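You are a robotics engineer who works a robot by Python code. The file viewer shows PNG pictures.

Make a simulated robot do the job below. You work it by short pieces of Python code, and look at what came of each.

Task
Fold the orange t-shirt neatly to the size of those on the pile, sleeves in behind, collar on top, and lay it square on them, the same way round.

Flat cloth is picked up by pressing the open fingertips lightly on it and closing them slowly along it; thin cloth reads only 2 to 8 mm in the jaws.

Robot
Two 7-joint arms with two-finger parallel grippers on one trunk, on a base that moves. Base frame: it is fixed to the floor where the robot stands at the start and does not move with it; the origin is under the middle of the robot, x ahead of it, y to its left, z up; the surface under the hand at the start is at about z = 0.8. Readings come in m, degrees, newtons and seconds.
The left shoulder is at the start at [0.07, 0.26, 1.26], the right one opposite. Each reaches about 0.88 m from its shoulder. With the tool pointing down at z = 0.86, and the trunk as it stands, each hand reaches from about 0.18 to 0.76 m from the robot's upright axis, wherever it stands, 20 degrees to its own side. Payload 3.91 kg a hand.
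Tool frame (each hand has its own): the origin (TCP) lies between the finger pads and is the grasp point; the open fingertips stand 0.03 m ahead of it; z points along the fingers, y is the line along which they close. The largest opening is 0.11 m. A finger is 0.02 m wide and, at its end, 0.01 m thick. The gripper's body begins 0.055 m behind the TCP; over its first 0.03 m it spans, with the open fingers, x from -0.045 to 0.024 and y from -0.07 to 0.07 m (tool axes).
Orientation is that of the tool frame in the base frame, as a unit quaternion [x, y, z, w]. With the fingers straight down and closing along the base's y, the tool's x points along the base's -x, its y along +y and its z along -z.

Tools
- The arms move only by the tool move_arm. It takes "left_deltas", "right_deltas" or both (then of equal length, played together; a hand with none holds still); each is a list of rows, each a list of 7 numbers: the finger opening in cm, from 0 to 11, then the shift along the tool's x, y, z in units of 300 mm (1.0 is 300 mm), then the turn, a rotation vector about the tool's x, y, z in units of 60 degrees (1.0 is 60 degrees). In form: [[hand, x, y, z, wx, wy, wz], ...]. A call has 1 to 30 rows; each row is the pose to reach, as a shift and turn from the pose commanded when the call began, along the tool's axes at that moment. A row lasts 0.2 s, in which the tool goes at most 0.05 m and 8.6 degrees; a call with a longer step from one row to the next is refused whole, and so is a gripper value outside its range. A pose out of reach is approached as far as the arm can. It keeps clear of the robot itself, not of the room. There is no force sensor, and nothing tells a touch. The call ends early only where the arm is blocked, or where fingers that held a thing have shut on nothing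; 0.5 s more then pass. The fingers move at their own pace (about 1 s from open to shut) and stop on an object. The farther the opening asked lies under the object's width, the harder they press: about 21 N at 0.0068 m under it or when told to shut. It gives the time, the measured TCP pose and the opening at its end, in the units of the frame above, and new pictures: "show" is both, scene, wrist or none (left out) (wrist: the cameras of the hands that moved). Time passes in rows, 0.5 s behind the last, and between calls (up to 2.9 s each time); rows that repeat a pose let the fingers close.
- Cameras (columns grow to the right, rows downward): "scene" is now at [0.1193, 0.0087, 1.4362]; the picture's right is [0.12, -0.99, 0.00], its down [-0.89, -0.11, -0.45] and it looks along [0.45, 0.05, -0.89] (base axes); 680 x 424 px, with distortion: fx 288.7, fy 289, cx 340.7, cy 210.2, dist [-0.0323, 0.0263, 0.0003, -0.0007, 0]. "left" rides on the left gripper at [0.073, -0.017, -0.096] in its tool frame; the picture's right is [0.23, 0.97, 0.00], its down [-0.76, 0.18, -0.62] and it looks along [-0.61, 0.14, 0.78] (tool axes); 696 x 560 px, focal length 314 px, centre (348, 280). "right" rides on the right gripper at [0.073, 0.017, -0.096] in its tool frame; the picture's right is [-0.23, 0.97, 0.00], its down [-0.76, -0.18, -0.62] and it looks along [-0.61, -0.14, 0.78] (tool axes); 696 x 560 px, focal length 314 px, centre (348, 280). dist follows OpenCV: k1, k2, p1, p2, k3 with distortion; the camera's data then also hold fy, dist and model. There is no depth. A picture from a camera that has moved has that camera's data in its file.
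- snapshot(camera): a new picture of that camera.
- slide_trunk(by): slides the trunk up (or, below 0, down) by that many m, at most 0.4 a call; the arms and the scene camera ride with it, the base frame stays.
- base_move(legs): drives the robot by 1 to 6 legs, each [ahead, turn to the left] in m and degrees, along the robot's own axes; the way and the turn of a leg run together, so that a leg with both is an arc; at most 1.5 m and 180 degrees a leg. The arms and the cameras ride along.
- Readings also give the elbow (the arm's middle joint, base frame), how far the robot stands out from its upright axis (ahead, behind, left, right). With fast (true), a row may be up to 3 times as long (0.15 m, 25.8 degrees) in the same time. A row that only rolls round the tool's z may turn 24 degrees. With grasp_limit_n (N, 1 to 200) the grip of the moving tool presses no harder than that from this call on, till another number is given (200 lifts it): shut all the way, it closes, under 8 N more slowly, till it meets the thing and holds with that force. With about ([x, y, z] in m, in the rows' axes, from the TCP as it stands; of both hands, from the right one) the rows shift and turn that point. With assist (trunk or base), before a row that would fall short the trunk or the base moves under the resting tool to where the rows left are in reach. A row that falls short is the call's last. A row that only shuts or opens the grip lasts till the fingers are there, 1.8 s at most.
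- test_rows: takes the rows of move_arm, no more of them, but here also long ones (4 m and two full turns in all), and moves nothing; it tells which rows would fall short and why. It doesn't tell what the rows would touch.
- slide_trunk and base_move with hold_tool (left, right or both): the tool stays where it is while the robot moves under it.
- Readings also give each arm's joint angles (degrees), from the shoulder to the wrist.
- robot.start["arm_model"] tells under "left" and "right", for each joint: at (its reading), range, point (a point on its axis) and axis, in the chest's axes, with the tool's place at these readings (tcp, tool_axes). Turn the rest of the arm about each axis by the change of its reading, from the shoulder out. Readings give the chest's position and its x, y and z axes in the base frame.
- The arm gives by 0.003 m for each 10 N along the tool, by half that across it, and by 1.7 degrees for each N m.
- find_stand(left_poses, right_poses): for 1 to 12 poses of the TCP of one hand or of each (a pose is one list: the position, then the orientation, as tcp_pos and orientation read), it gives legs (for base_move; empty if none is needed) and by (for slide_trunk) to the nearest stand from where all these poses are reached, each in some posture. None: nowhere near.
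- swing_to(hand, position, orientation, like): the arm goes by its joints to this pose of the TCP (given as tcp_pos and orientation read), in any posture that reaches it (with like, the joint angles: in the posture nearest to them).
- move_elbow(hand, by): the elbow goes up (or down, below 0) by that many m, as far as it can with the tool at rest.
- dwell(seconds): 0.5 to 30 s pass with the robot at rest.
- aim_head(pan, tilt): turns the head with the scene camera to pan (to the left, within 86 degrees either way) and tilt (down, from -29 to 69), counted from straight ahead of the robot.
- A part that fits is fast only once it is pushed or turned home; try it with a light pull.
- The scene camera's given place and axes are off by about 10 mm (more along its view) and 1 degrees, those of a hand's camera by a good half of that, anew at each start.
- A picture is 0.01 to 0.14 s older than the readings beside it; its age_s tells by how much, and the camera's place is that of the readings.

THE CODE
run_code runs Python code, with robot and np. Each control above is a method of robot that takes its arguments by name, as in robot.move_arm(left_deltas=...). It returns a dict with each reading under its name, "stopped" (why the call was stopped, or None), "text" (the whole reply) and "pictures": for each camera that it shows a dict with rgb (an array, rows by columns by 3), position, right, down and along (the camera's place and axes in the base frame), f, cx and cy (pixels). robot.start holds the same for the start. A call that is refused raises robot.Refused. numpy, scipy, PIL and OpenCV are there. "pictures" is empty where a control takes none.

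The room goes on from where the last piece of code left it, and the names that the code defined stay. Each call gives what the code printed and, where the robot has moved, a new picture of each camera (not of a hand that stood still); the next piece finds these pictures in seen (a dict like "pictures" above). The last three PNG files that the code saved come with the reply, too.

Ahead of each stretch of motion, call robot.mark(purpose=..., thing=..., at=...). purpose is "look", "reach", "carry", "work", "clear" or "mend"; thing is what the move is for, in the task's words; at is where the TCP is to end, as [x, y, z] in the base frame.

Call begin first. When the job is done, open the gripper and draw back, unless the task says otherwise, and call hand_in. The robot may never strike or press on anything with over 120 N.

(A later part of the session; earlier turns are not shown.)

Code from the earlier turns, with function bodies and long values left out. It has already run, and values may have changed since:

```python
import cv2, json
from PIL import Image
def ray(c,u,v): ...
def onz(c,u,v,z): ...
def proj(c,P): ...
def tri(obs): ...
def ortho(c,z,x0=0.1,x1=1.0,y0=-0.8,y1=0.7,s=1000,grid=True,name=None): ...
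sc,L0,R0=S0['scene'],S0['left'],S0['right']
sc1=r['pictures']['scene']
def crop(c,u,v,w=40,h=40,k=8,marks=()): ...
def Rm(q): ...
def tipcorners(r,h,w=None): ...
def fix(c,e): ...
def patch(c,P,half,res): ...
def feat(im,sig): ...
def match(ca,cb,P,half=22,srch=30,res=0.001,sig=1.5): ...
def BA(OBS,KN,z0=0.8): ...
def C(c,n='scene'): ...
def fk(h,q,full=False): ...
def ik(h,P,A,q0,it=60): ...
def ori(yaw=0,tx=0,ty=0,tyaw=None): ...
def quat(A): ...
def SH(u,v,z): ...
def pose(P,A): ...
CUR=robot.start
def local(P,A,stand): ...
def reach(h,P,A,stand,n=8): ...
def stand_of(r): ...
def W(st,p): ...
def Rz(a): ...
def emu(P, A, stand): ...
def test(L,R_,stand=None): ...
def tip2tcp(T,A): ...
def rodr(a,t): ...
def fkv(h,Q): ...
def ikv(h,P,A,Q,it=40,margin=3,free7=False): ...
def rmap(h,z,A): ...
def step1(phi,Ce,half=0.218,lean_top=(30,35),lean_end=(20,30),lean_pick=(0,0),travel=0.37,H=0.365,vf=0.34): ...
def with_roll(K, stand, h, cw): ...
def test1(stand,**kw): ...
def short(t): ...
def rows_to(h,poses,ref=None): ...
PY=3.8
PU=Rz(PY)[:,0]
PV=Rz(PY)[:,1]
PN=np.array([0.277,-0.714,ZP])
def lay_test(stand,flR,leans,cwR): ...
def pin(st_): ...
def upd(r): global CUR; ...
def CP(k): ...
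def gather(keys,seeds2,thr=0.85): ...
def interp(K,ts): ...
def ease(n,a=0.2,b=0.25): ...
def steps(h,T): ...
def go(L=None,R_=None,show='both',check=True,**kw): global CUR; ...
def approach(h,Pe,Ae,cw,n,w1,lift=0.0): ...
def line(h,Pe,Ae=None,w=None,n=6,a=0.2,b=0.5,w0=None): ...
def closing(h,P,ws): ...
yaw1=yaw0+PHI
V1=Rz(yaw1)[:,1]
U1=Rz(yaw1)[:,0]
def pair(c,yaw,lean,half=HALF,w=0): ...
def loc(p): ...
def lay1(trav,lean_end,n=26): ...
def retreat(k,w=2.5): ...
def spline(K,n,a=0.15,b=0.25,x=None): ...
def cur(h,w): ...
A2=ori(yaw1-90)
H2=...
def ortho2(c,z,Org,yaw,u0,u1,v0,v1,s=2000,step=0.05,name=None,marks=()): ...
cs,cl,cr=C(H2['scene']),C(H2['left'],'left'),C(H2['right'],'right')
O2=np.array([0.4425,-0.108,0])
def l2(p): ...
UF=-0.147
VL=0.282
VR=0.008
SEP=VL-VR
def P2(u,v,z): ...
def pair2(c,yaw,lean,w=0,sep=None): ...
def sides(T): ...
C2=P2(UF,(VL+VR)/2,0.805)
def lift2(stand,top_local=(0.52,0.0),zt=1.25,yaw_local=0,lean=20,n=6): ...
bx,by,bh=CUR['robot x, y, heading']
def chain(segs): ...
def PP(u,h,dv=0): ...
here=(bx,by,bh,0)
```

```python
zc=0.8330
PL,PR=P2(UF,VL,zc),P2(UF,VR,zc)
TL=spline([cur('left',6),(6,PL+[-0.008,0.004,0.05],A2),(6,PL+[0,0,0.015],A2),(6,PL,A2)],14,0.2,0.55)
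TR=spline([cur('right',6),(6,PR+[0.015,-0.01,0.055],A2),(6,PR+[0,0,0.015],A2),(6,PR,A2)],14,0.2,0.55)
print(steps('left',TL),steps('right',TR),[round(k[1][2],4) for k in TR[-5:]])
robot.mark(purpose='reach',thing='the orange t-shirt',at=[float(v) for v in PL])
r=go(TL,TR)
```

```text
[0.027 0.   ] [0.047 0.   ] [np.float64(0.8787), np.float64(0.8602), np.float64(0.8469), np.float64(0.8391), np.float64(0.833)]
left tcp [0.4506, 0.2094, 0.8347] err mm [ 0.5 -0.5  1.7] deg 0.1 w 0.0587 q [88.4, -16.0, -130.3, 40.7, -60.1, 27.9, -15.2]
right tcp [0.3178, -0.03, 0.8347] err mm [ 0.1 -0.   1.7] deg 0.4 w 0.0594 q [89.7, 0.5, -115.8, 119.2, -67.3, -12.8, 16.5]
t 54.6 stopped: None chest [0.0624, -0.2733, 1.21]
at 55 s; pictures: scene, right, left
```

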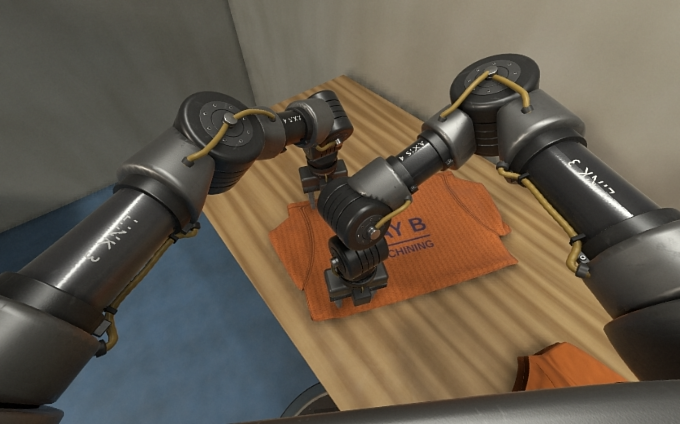

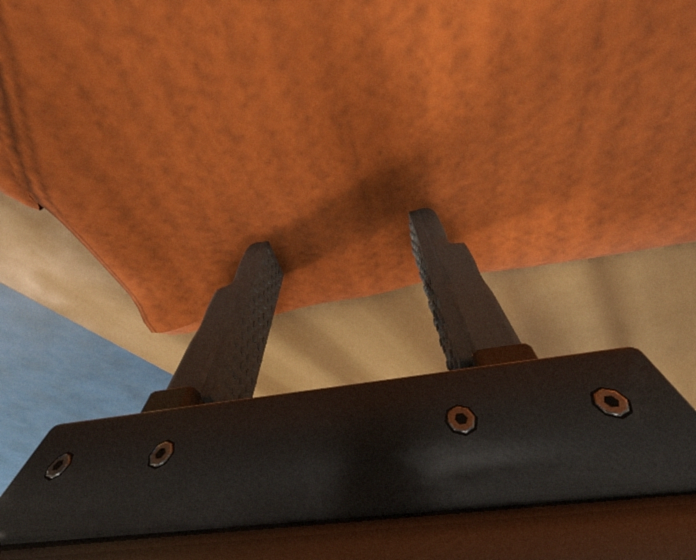

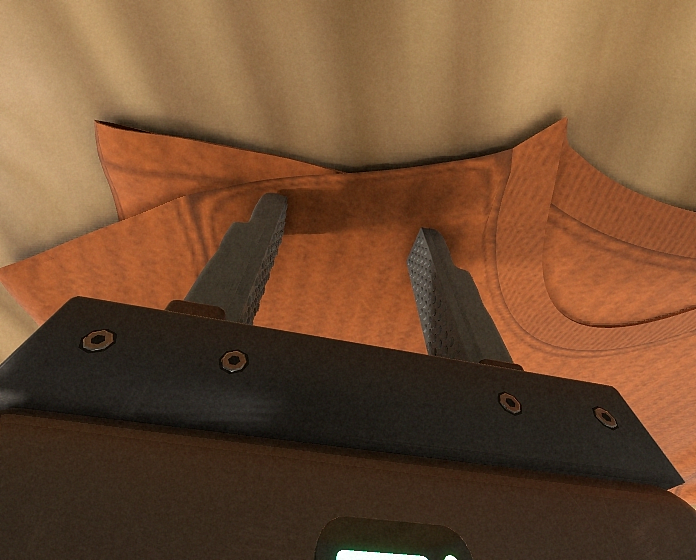

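```python
ws=[5.4,4.9,4.4,3.9,3.4,2.9,2.4,1.9,1.4,0]
r=go(closing('left',PL-[0,0,0.0003],ws),closing('right',PR-[0,0,0.0003],ws))
Image.fromarray(crop(r['pictures']['left'],350,190,170,110,5)).save('c1.png')
```

```text
left tcp [0.4509, 0.2091, 0.835] err mm [ 0.8 -0.8  2.3] deg 0.3 w 0.0081 q [88.5, -15.9, -130.1, 40.9, -60.1, 27.6, -15.2]
right tcp [0.3177, -0.03, 0.8346] err mm [ 0.  -0.   1.9] deg 0.5 w 0.0077 q [89.6, 1.0, -115.6, 119.2, -67.0, -12.5, 15.5]
t 63.3 stopped: None chest [0.0623, -0.2731, 1.2097]
at 63 s; pictures: scene, right, left, c1.png
```

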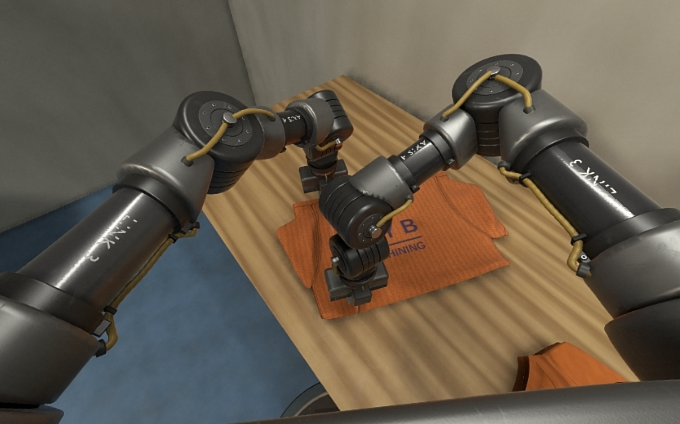

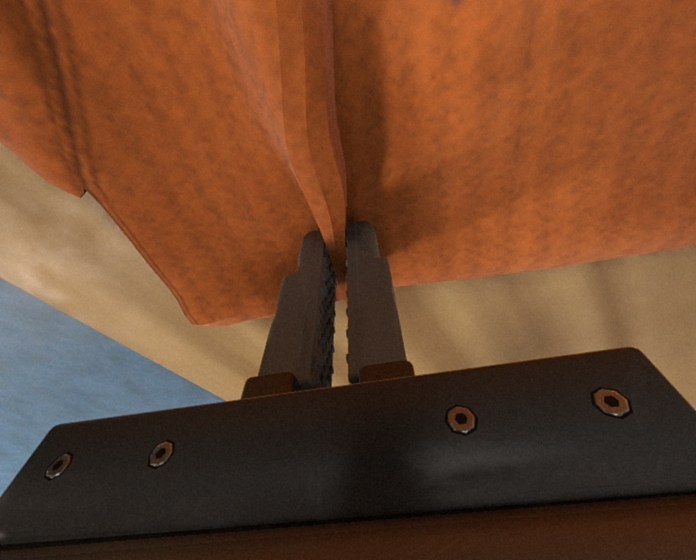

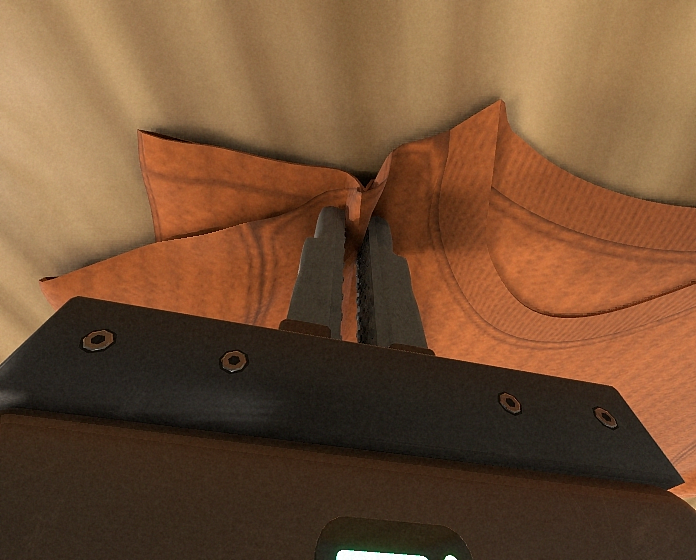

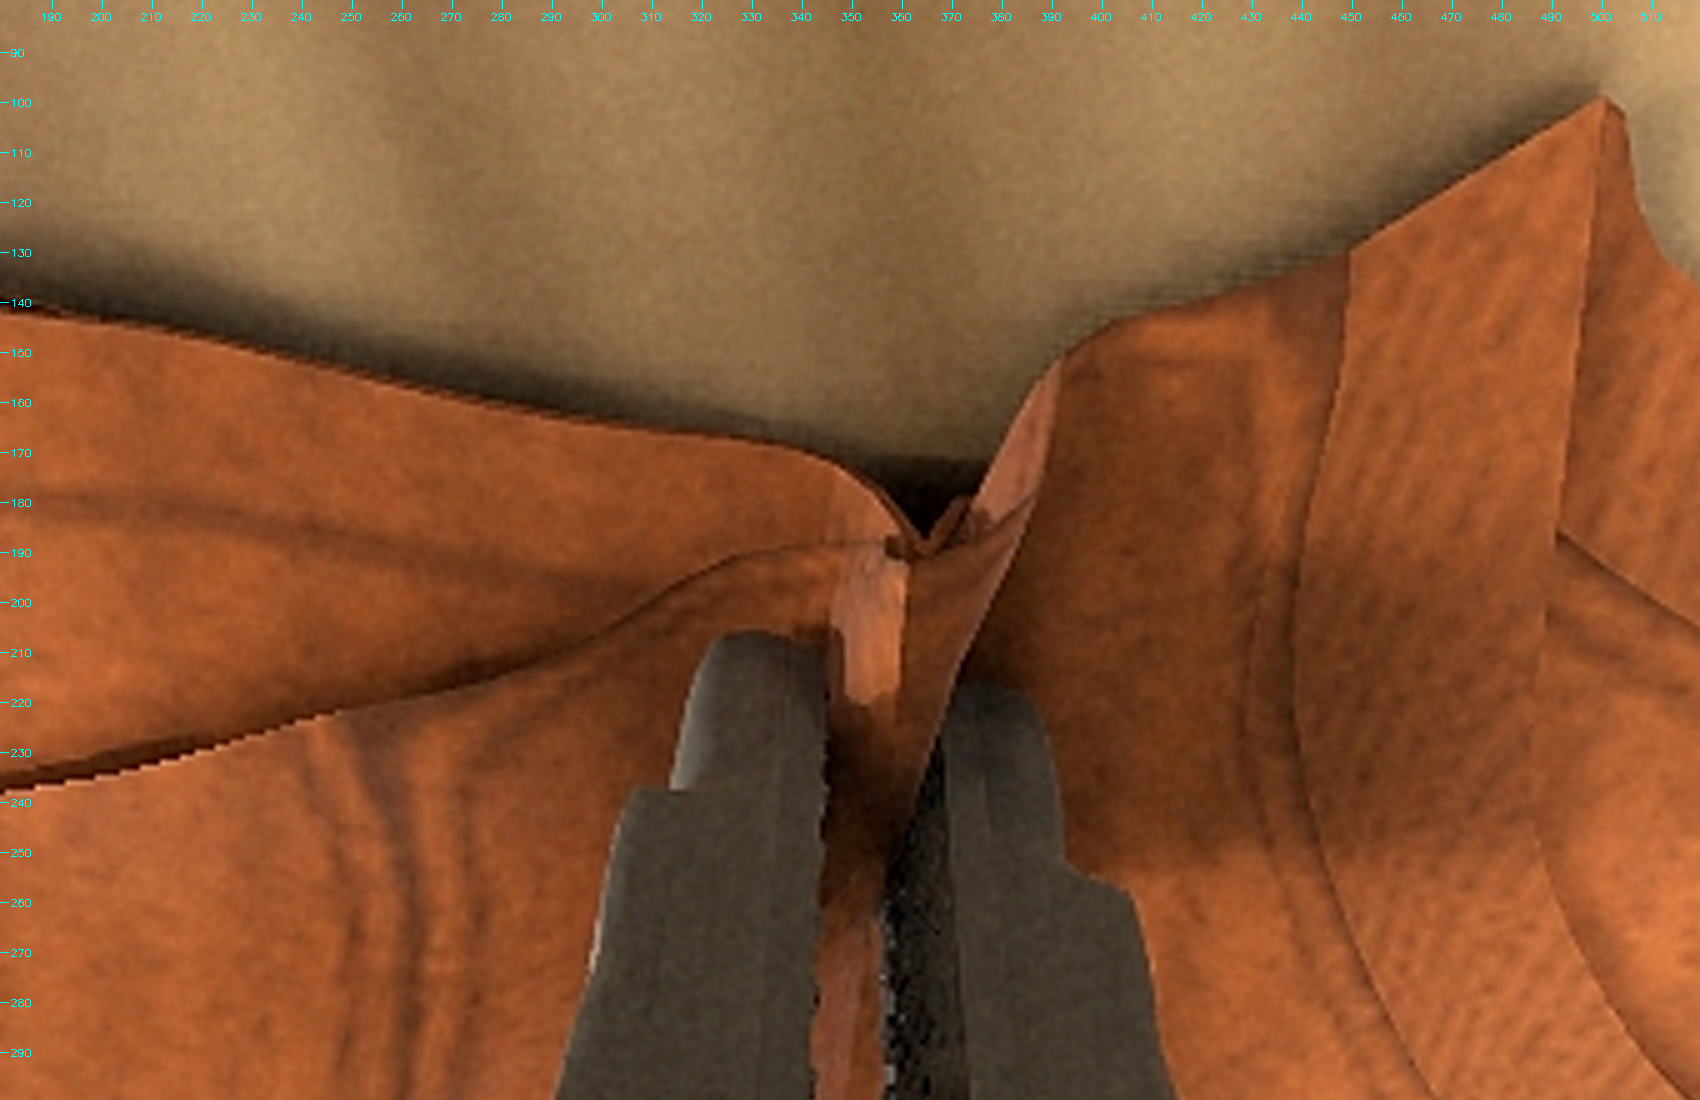

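```python
robot.mark(purpose='carry',thing='the orange t-shirt',at=[float(v) for v in PL+[0,0,0.17]])
r=upd(robot.slide_trunk(by=0.17));print(r['text'])
```

```text
t: 65.9
left_tcp_pos: [0.4512, 0.2098, 1.0021]
left_orientation: [0.861, 0.508, 0.001, 0.0]
left_width: 0.0081
left_joint angles: [88.2, -16.0, -130.4, 40.8, -60.0, 27.7, -15.1]
left_elbow: [0.227, 0.143, 1.349]
right_tcp_pos: [0.3189, -0.0295, 1.0013]
right_orientation: [0.86, 0.511, -0.003, -0.001]
right_width: 0.0077
right_joint angles: [89.8, 0.6, -116.6, 118.9, -66.1, -12.6, 15.3]
right_elbow: [0.528, -0.072, 1.365]
trunk travel left (down, up): [-0.89, 0.05]
robot x, y, heading: [0.0639, -0.2729, 51.0]
stands out: [0.72, 0.28, 0.33, 0.33]
chest position: [0.0635, -0.2718, 1.3801]
chest axes: [[0.6272, 0.7788, -0.0008], [-0.7788, 0.6272, 0.0001], [0.0006, 0.0005, 1.0]]
head pan, tilt: [-5.0, 52.0]
at 66 s; pictures: scene, right, left
```

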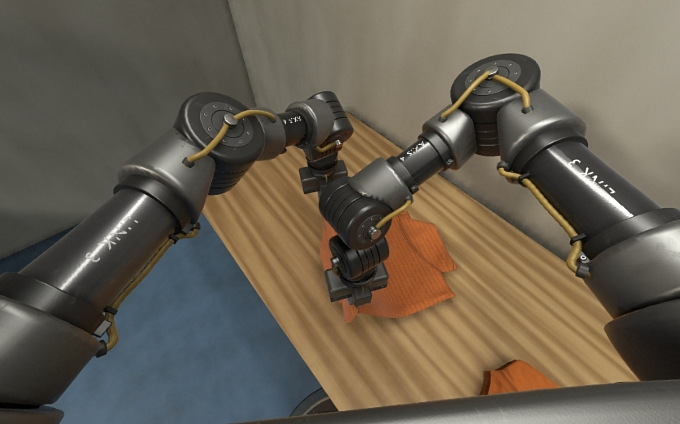

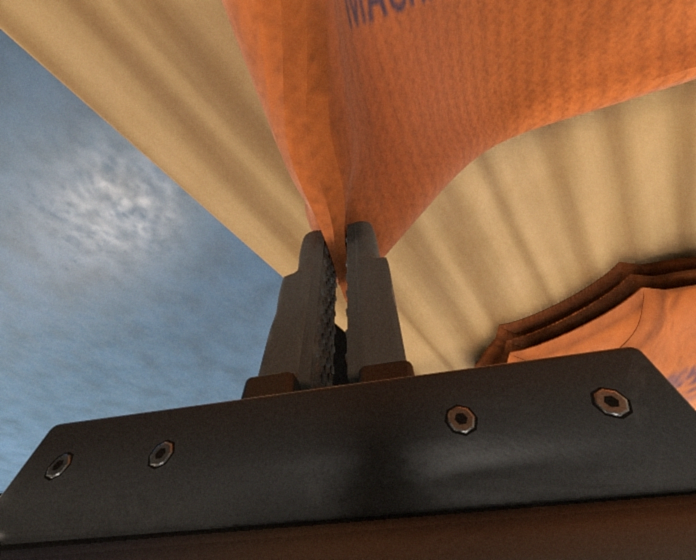

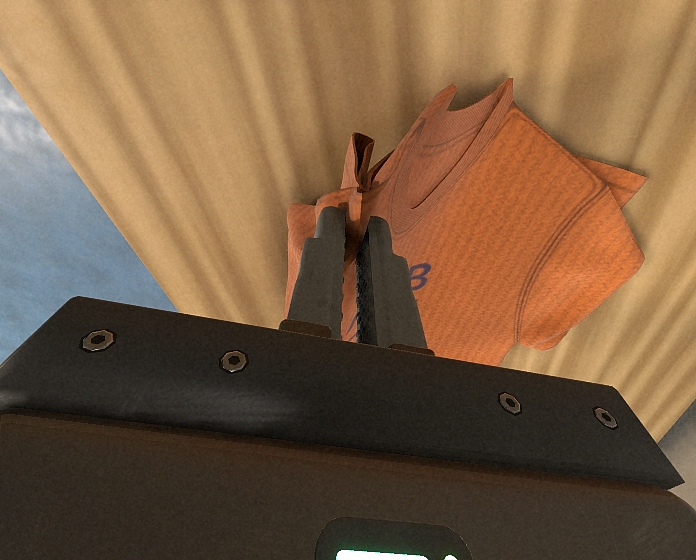

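```python
c0=P2(UF,(VL+VR)/2,0.9717);ct=np.array(W((bx,by,bh),[0.53,0.0,1.37]))
T=[]
for t in ease(28,0.15,0.3):
    sm=np.clip((t-0.25)/0.75,0,1);sm=sm*sm*(3-2*sm)*0.5+0.5*sm
    tz=1-(1-t)**1.35
    c=c0+(ct-c0)*np.array([t,t,tz])+0.05*np.sin(np.pi*t)*U1
    T.append(pair2(c,yaw1+(bh-yaw1)*sm,20*t))
TL,TR=sides(T);print(steps('left',TL),steps('right',TR))
robot.mark(purpose='carry',thing='the orange t-shirt',at=[float(v) for v in TL[-1][1]])
r=go(TL,TR)
if r: Image.fromarray(r['pictures']['scene']['rgb']).resize((1700,1060),Image.LANCZOS).save('s1.png')
```

```text
[0.024 6.16 ] [0.025 6.16 ]
left tcp [0.2847, 0.2173, 1.3986] err mm [0.2 0.1 0.4] deg 0.1 w 0.0077 q [140.9, 17.8, -111.8, 105.6, -70.6, 25.0, 86.3]
right tcp [0.4949, 0.0429, 1.3999] err mm [-2.6 -1.9  1.7] deg 0.6 w 0.0073 q [143.8, 17.3, -115.6, 106.9, -66.9, 26.4, -91.8]
t 72.8 stopped: None chest [0.0628, -0.2723, 1.3798]
at 73 s; pictures: scene, right, left, s1.png
```

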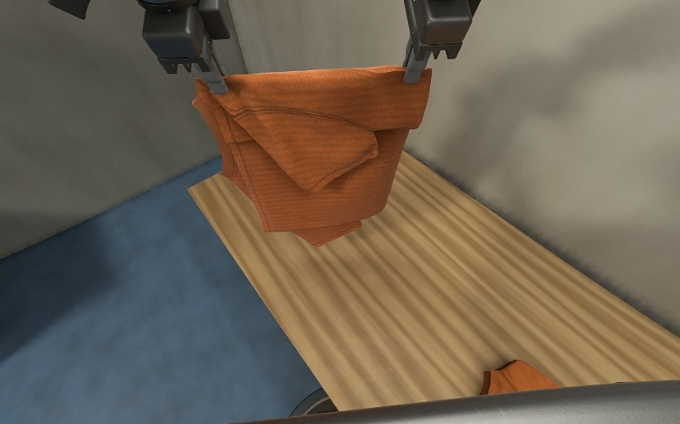

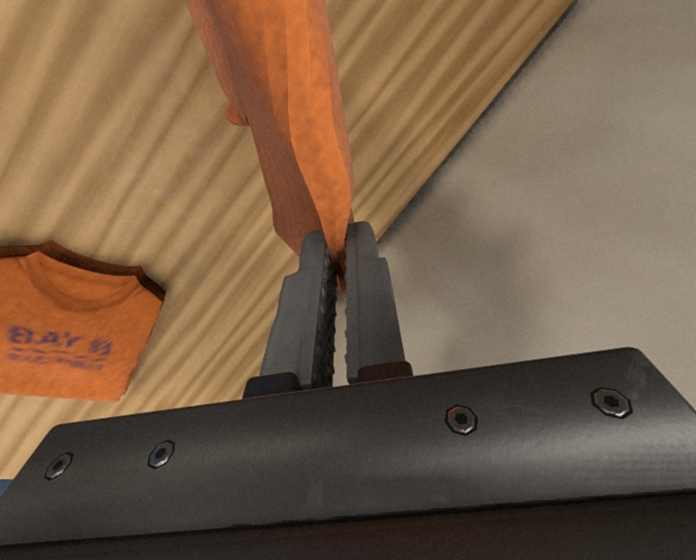

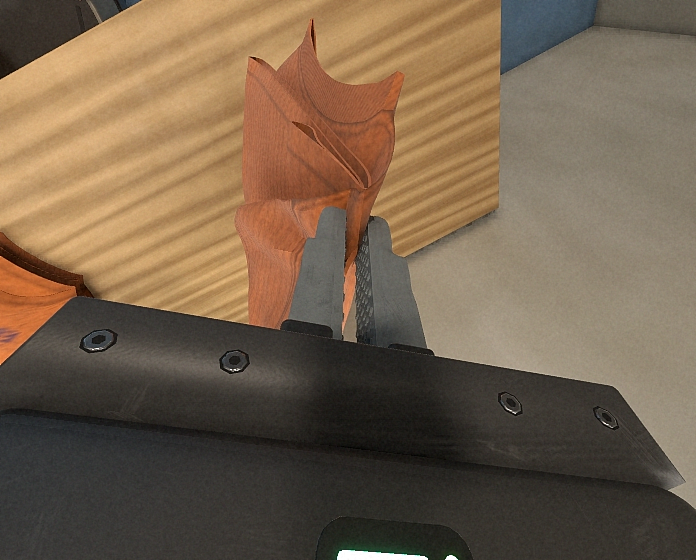

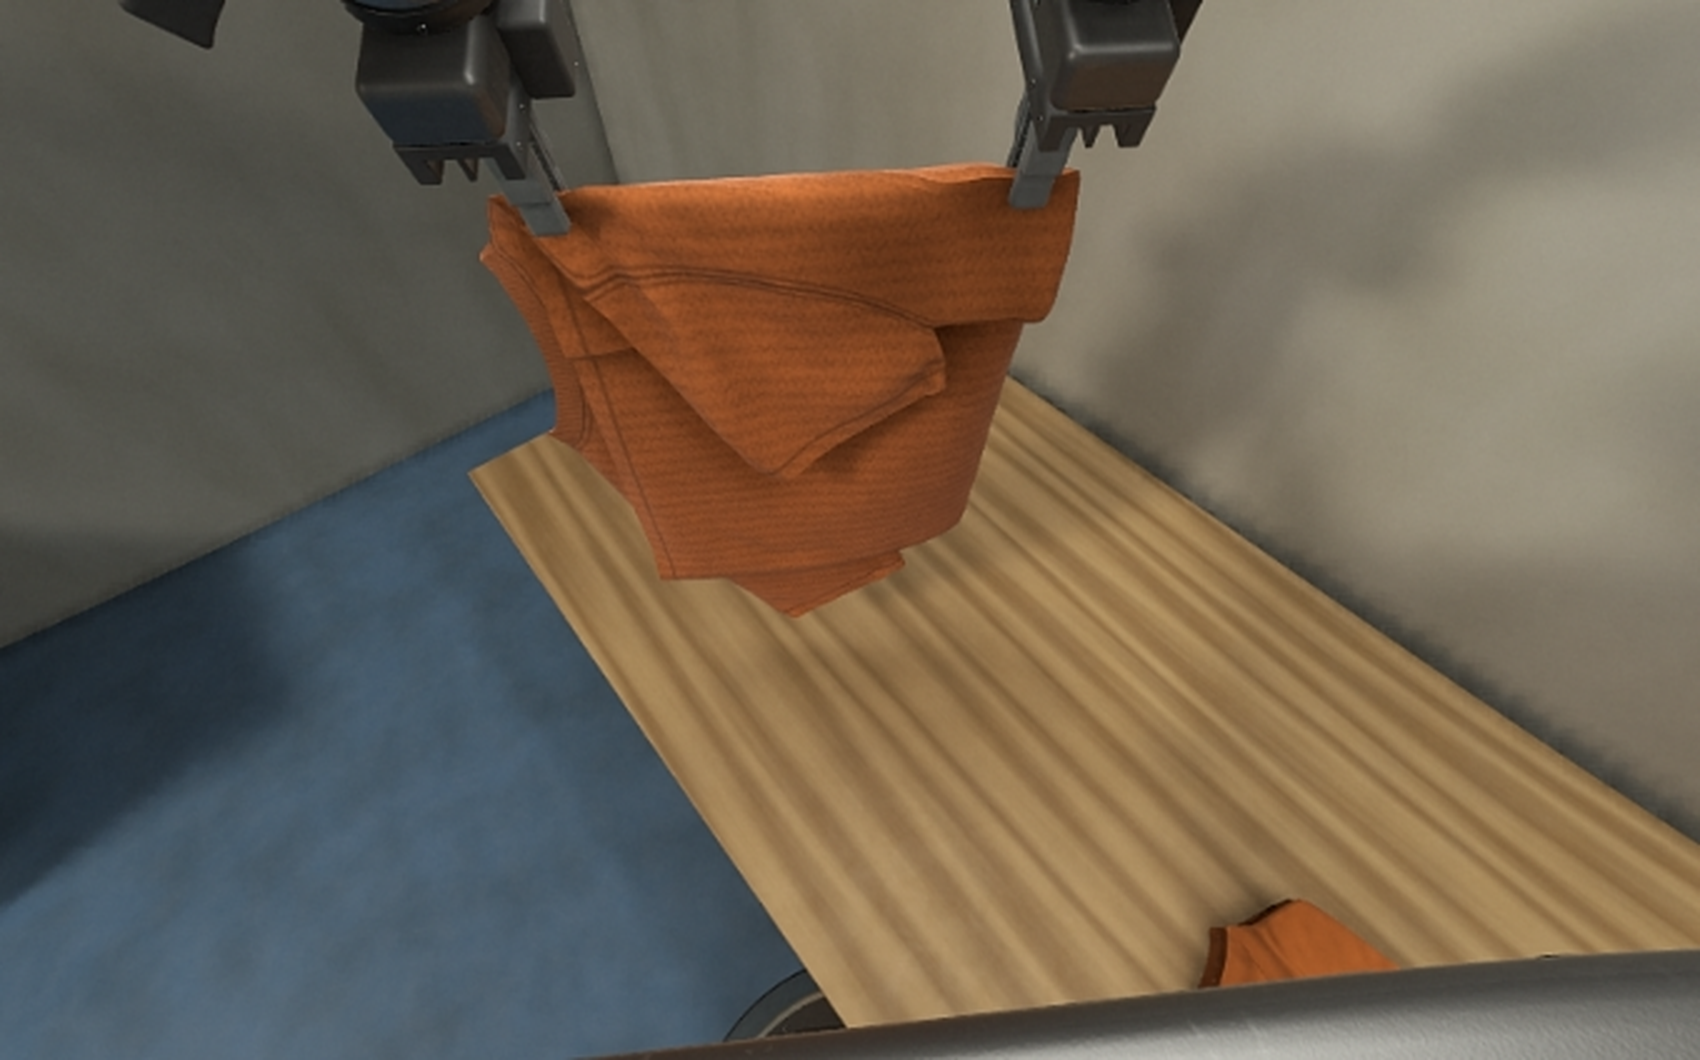

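```python
H3={k:robot.snapshot(camera=k)['pictures'][k] for k in('scene','left','right')}
cs,cl,cr=C(H3['scene']),C(H3['left'],'left'),C(H3['right'],'right')
Uh,Vh=Rz(bh)[:,0],Rz(bh)[:,1]
def l3(p): d=p-ct;return np.round([d@Uh,d@Vh,d[2],p[2]],4)
for n,o in(('low sleeve tip',[(cs,317.5,246),(cl,312,19)]),('low hem corner',[(cs,264.5,230.5),(cl,249,57)]),('far collar tip',[(cs,221,172),(cl,400,72)]),('flap hem corner',[(cs,227.5,142.5),(cl,293,123)]),('flap sleeve tip',[(cs,313,190),(cl,236,210)])):
    p,e=tri(o);print(n,l3(p),e)
Image.fromarray(crop(H3['scene'],315,160,130,100,6)).save('c1.png')
Image.fromarray(crop(H3['left'],320,160,110,150,4)).save('c2.png')
```

```text
low sleeve tip [ 0.2009  0.1288 -0.8394  0.5306] [0.0772, 0.0772]
low hem corner [-0.0061  0.1529 -0.3661  1.0039] [0.0012, 0.0012]
far collar tip [ 0.0931  0.2067 -0.2232  1.1468] [0.0336, 0.0336]
flap hem corner [-0.009   0.1546 -0.0943  1.2757] [0.0009, 0.0009]
flap sleeve tip [-0.0283  0.0256 -0.2106  1.1594] [0.0029, 0.0029]
at 73 s; pictures: c1.png, c2.png
```

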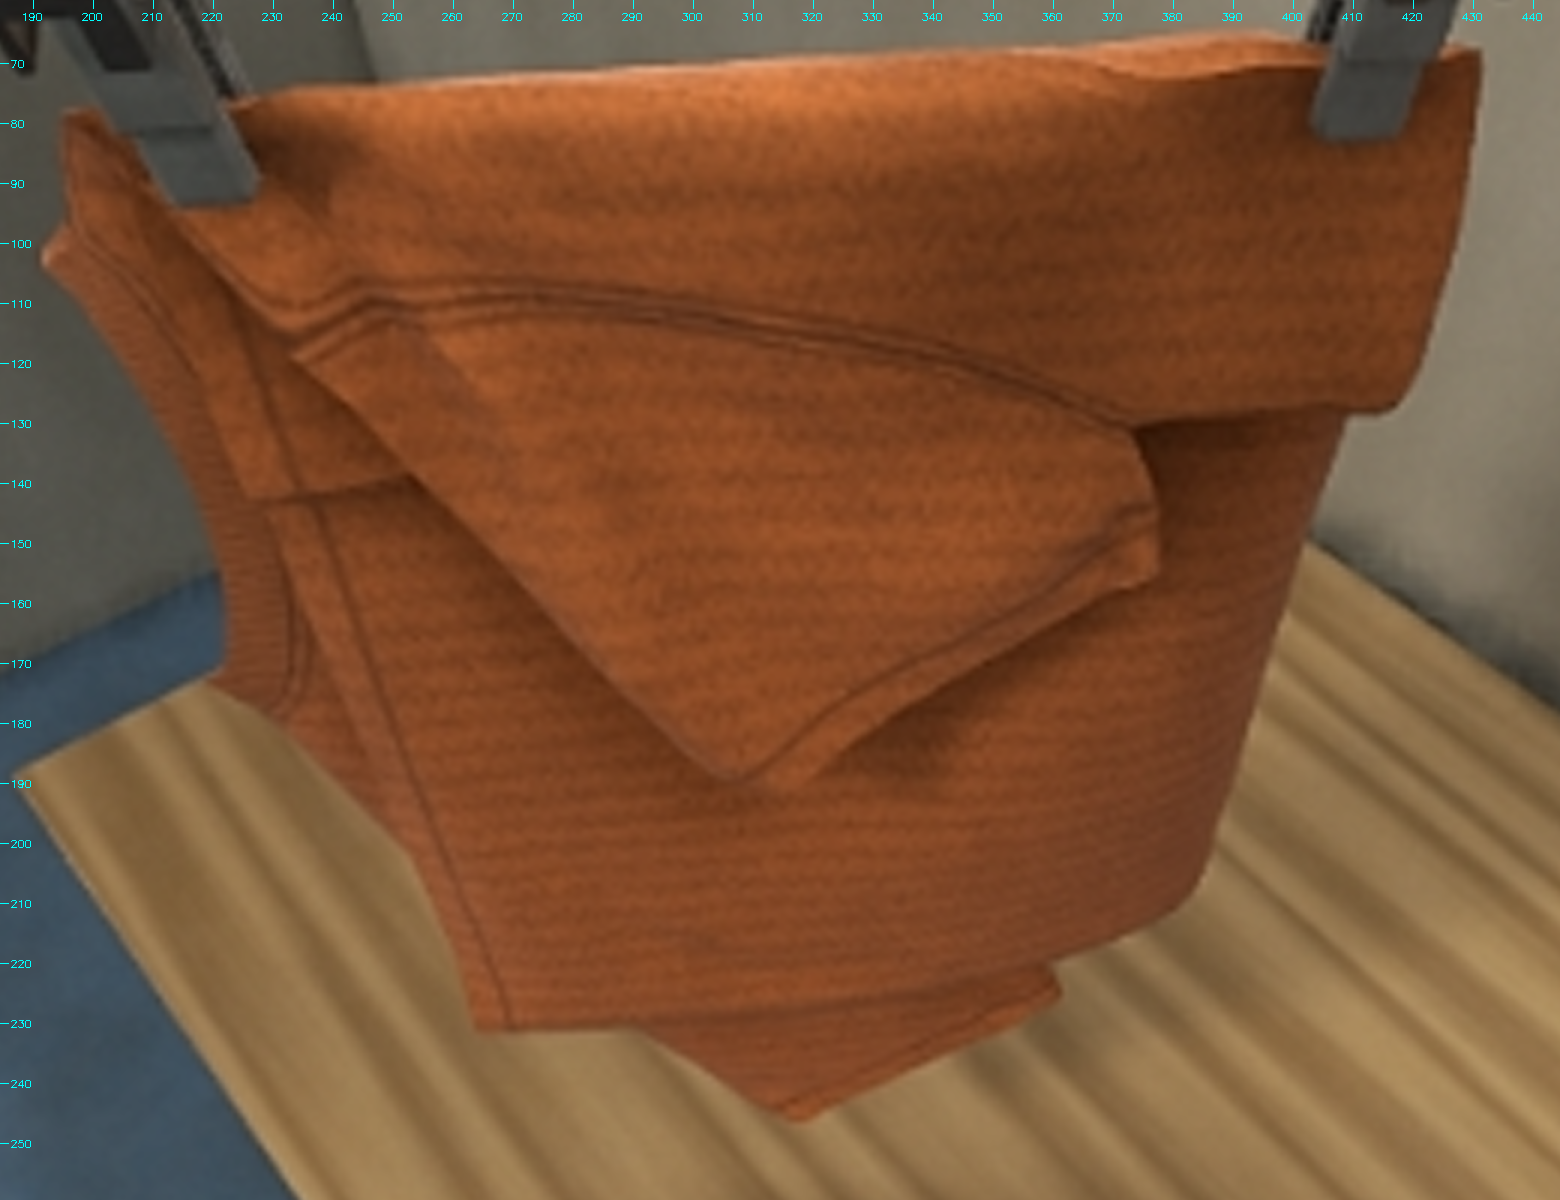

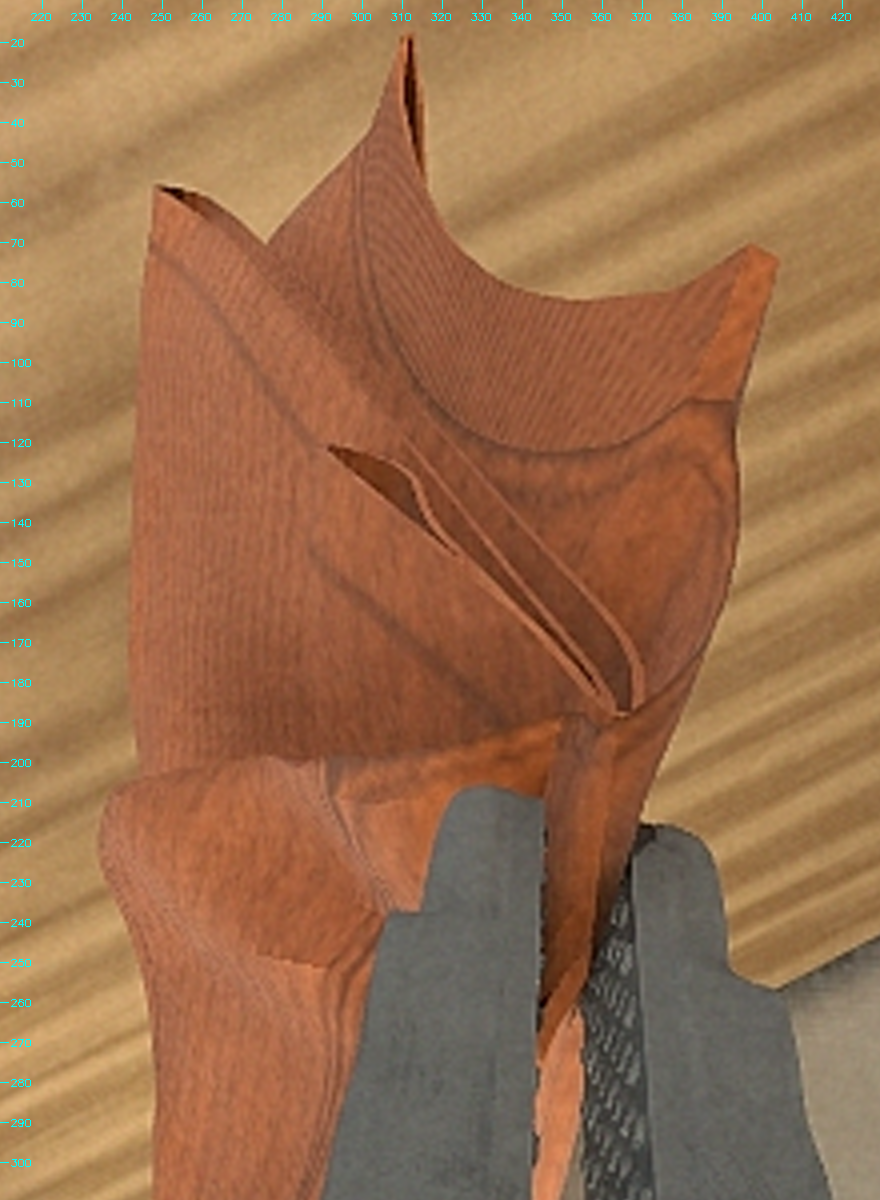

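```python
robot.mark(purpose='carry',thing='the orange t-shirt',at=[0.325,-0.408,1.40])
r=upd(robot.base_move(legs=[[-0.395,0],[0,-47.2]]));print(r['stopped']);print(r['text'])
```

```text
None
t: 78.6
left_tcp_pos: [0.3274, -0.4112, 1.3986]
left_orientation: [0.675, 0.717, 0.126, 0.12]
left_width: 0.0075
left_joint angles: [140.9, 17.8, -111.7, 105.6, -70.7, 25.1, 86.4]
left_elbow: [0.105, -0.211, 1.659]
right_tcp_pos: [0.3405, -0.6837, 1.3998]
right_orientation: [0.678, 0.714, 0.125, 0.121]
right_width: 0.0073
right_joint angles: [143.7, 17.3, -115.5, 107.0, -67.0, 26.4, -91.8]
right_elbow: [0.136, -0.905, 1.67]
trunk travel left (down, up): [-0.89, 0.05]
robot x, y, heading: [-0.1839, -0.5791, 3.5]
stands out: [0.55, 0.28, 0.42, 0.42]
chest position: [-0.1834, -0.5778, 1.3798]
chest axes: [[0.9981, 0.0624, -0.0004], [-0.0624, 0.9981, -0.0003], [0.0003, 0.0003, 1.0]]
head pan, tilt: [-5.0, 52.0]
at 79 s; pictures: scene, right, left
```

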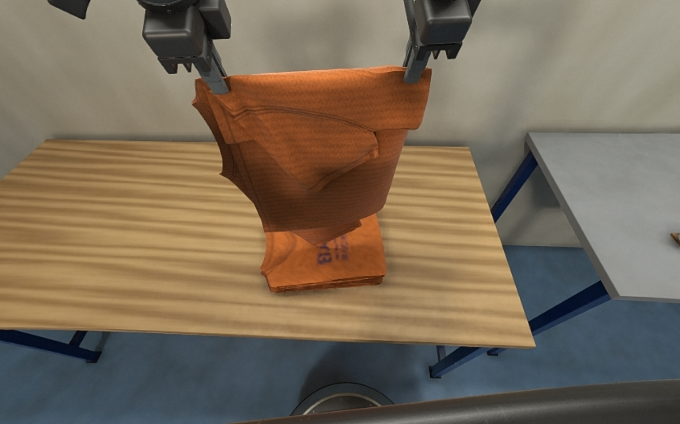

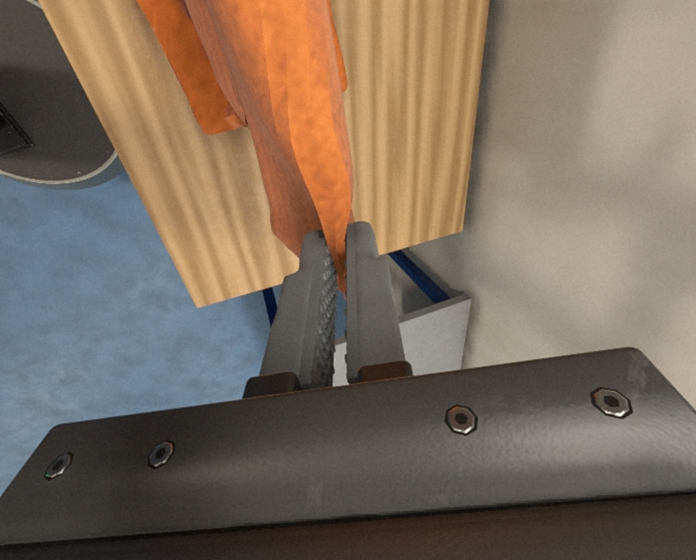

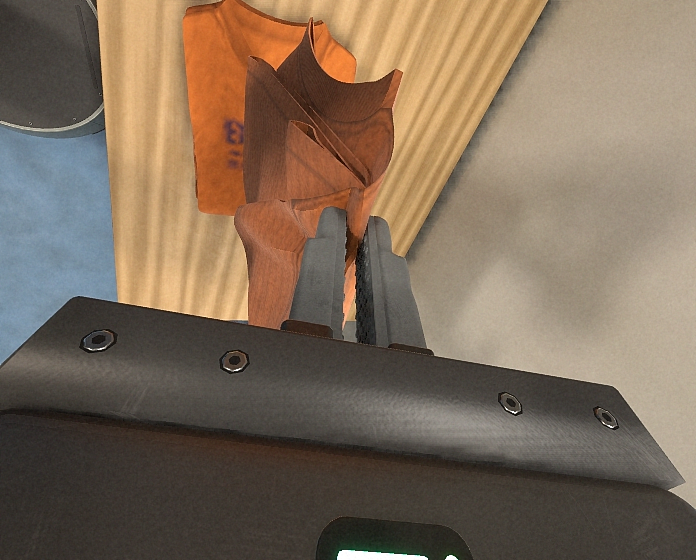

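```python
H4={k:robot.snapshot(camera=k)['pictures'][k] for k in('scene','left','right')}
views={'sc':C(sc),'sc1':C(sc1),'R0':C(R0,'right'),'R3h':C(H3['right'],'right'),'sc5':C(H4['scene']),'L5h':C(H4['left'],'left')}
for nm,P in(('B1',(0.335,-0.545)),('A',(0.385,-0.535)),('B2',(0.47,-0.535)),('tipN',(0.315,-0.35)),('tipF',(0.458,-0.34))):
    P=np.r_[P,0.84];o=[(views['sc1'],*proj(views['sc1'],P))]
    for k,c in views.items():
        if k=='sc1':continue
        m=match(views['sc1'],c,P,half=22,srch=15,sig=2.5)
        if m and m[1]>0.8:o.append((c,*m[0]));print(nm,k,round(m[1],2),end='; ')
    if len(o)>1: print('\n  ',tri(o))
box=[[(0,0),(0.28,0),(0.28,0.365),(0,0.365)]]
a=[ortho2(views[k],0.84,PN,PY,-0.05,0.33,-0.05,0.42,s=1500,marks=box) for k in('sc1','R0','R3h','sc5','L5h','sc')]
Image.fromarray(np.vstack([np.hstack(a[:3]),np.hstack(a[3:])])).save('o1.png')
Image.fromarray(crop(H4['scene'],325,245,80,60,9)).save('c1.png')
```

```text
B1 sc 0.97; B1 sc5 0.95; B1 L5h 0.85; 
   (array([ 0.3315, -0.5363,  0.8514]), [0.0006, 0.0009, 0.0024, 0.0031])
A sc 0.97; A R3h 0.94; 
   (array([ 0.3801, -0.5266,  0.8508]), [0.0003, 0.0004, 0.0001])
B2 sc 0.97; B2 R0 0.92; B2 R3h 0.92; 
   (array([ 0.463 , -0.5255,  0.8524]), [0.0003, 0.0004, 0.0002, 0.0002])
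tipN sc 0.98; tipN R0 0.85; tipN R3h 0.91; 
   (array([ 0.3174, -0.354 ,  0.8347]), [0.0013, 0.0004, 0.0011, 0.0007])
tipF sc 0.98; tipF R0 0.89; 
   (array([ 0.4626, -0.3437,  0.8318]), [0.0003, 0.0002, 0.0005])
at 80 s; pictures: o1.png, c1.png
```

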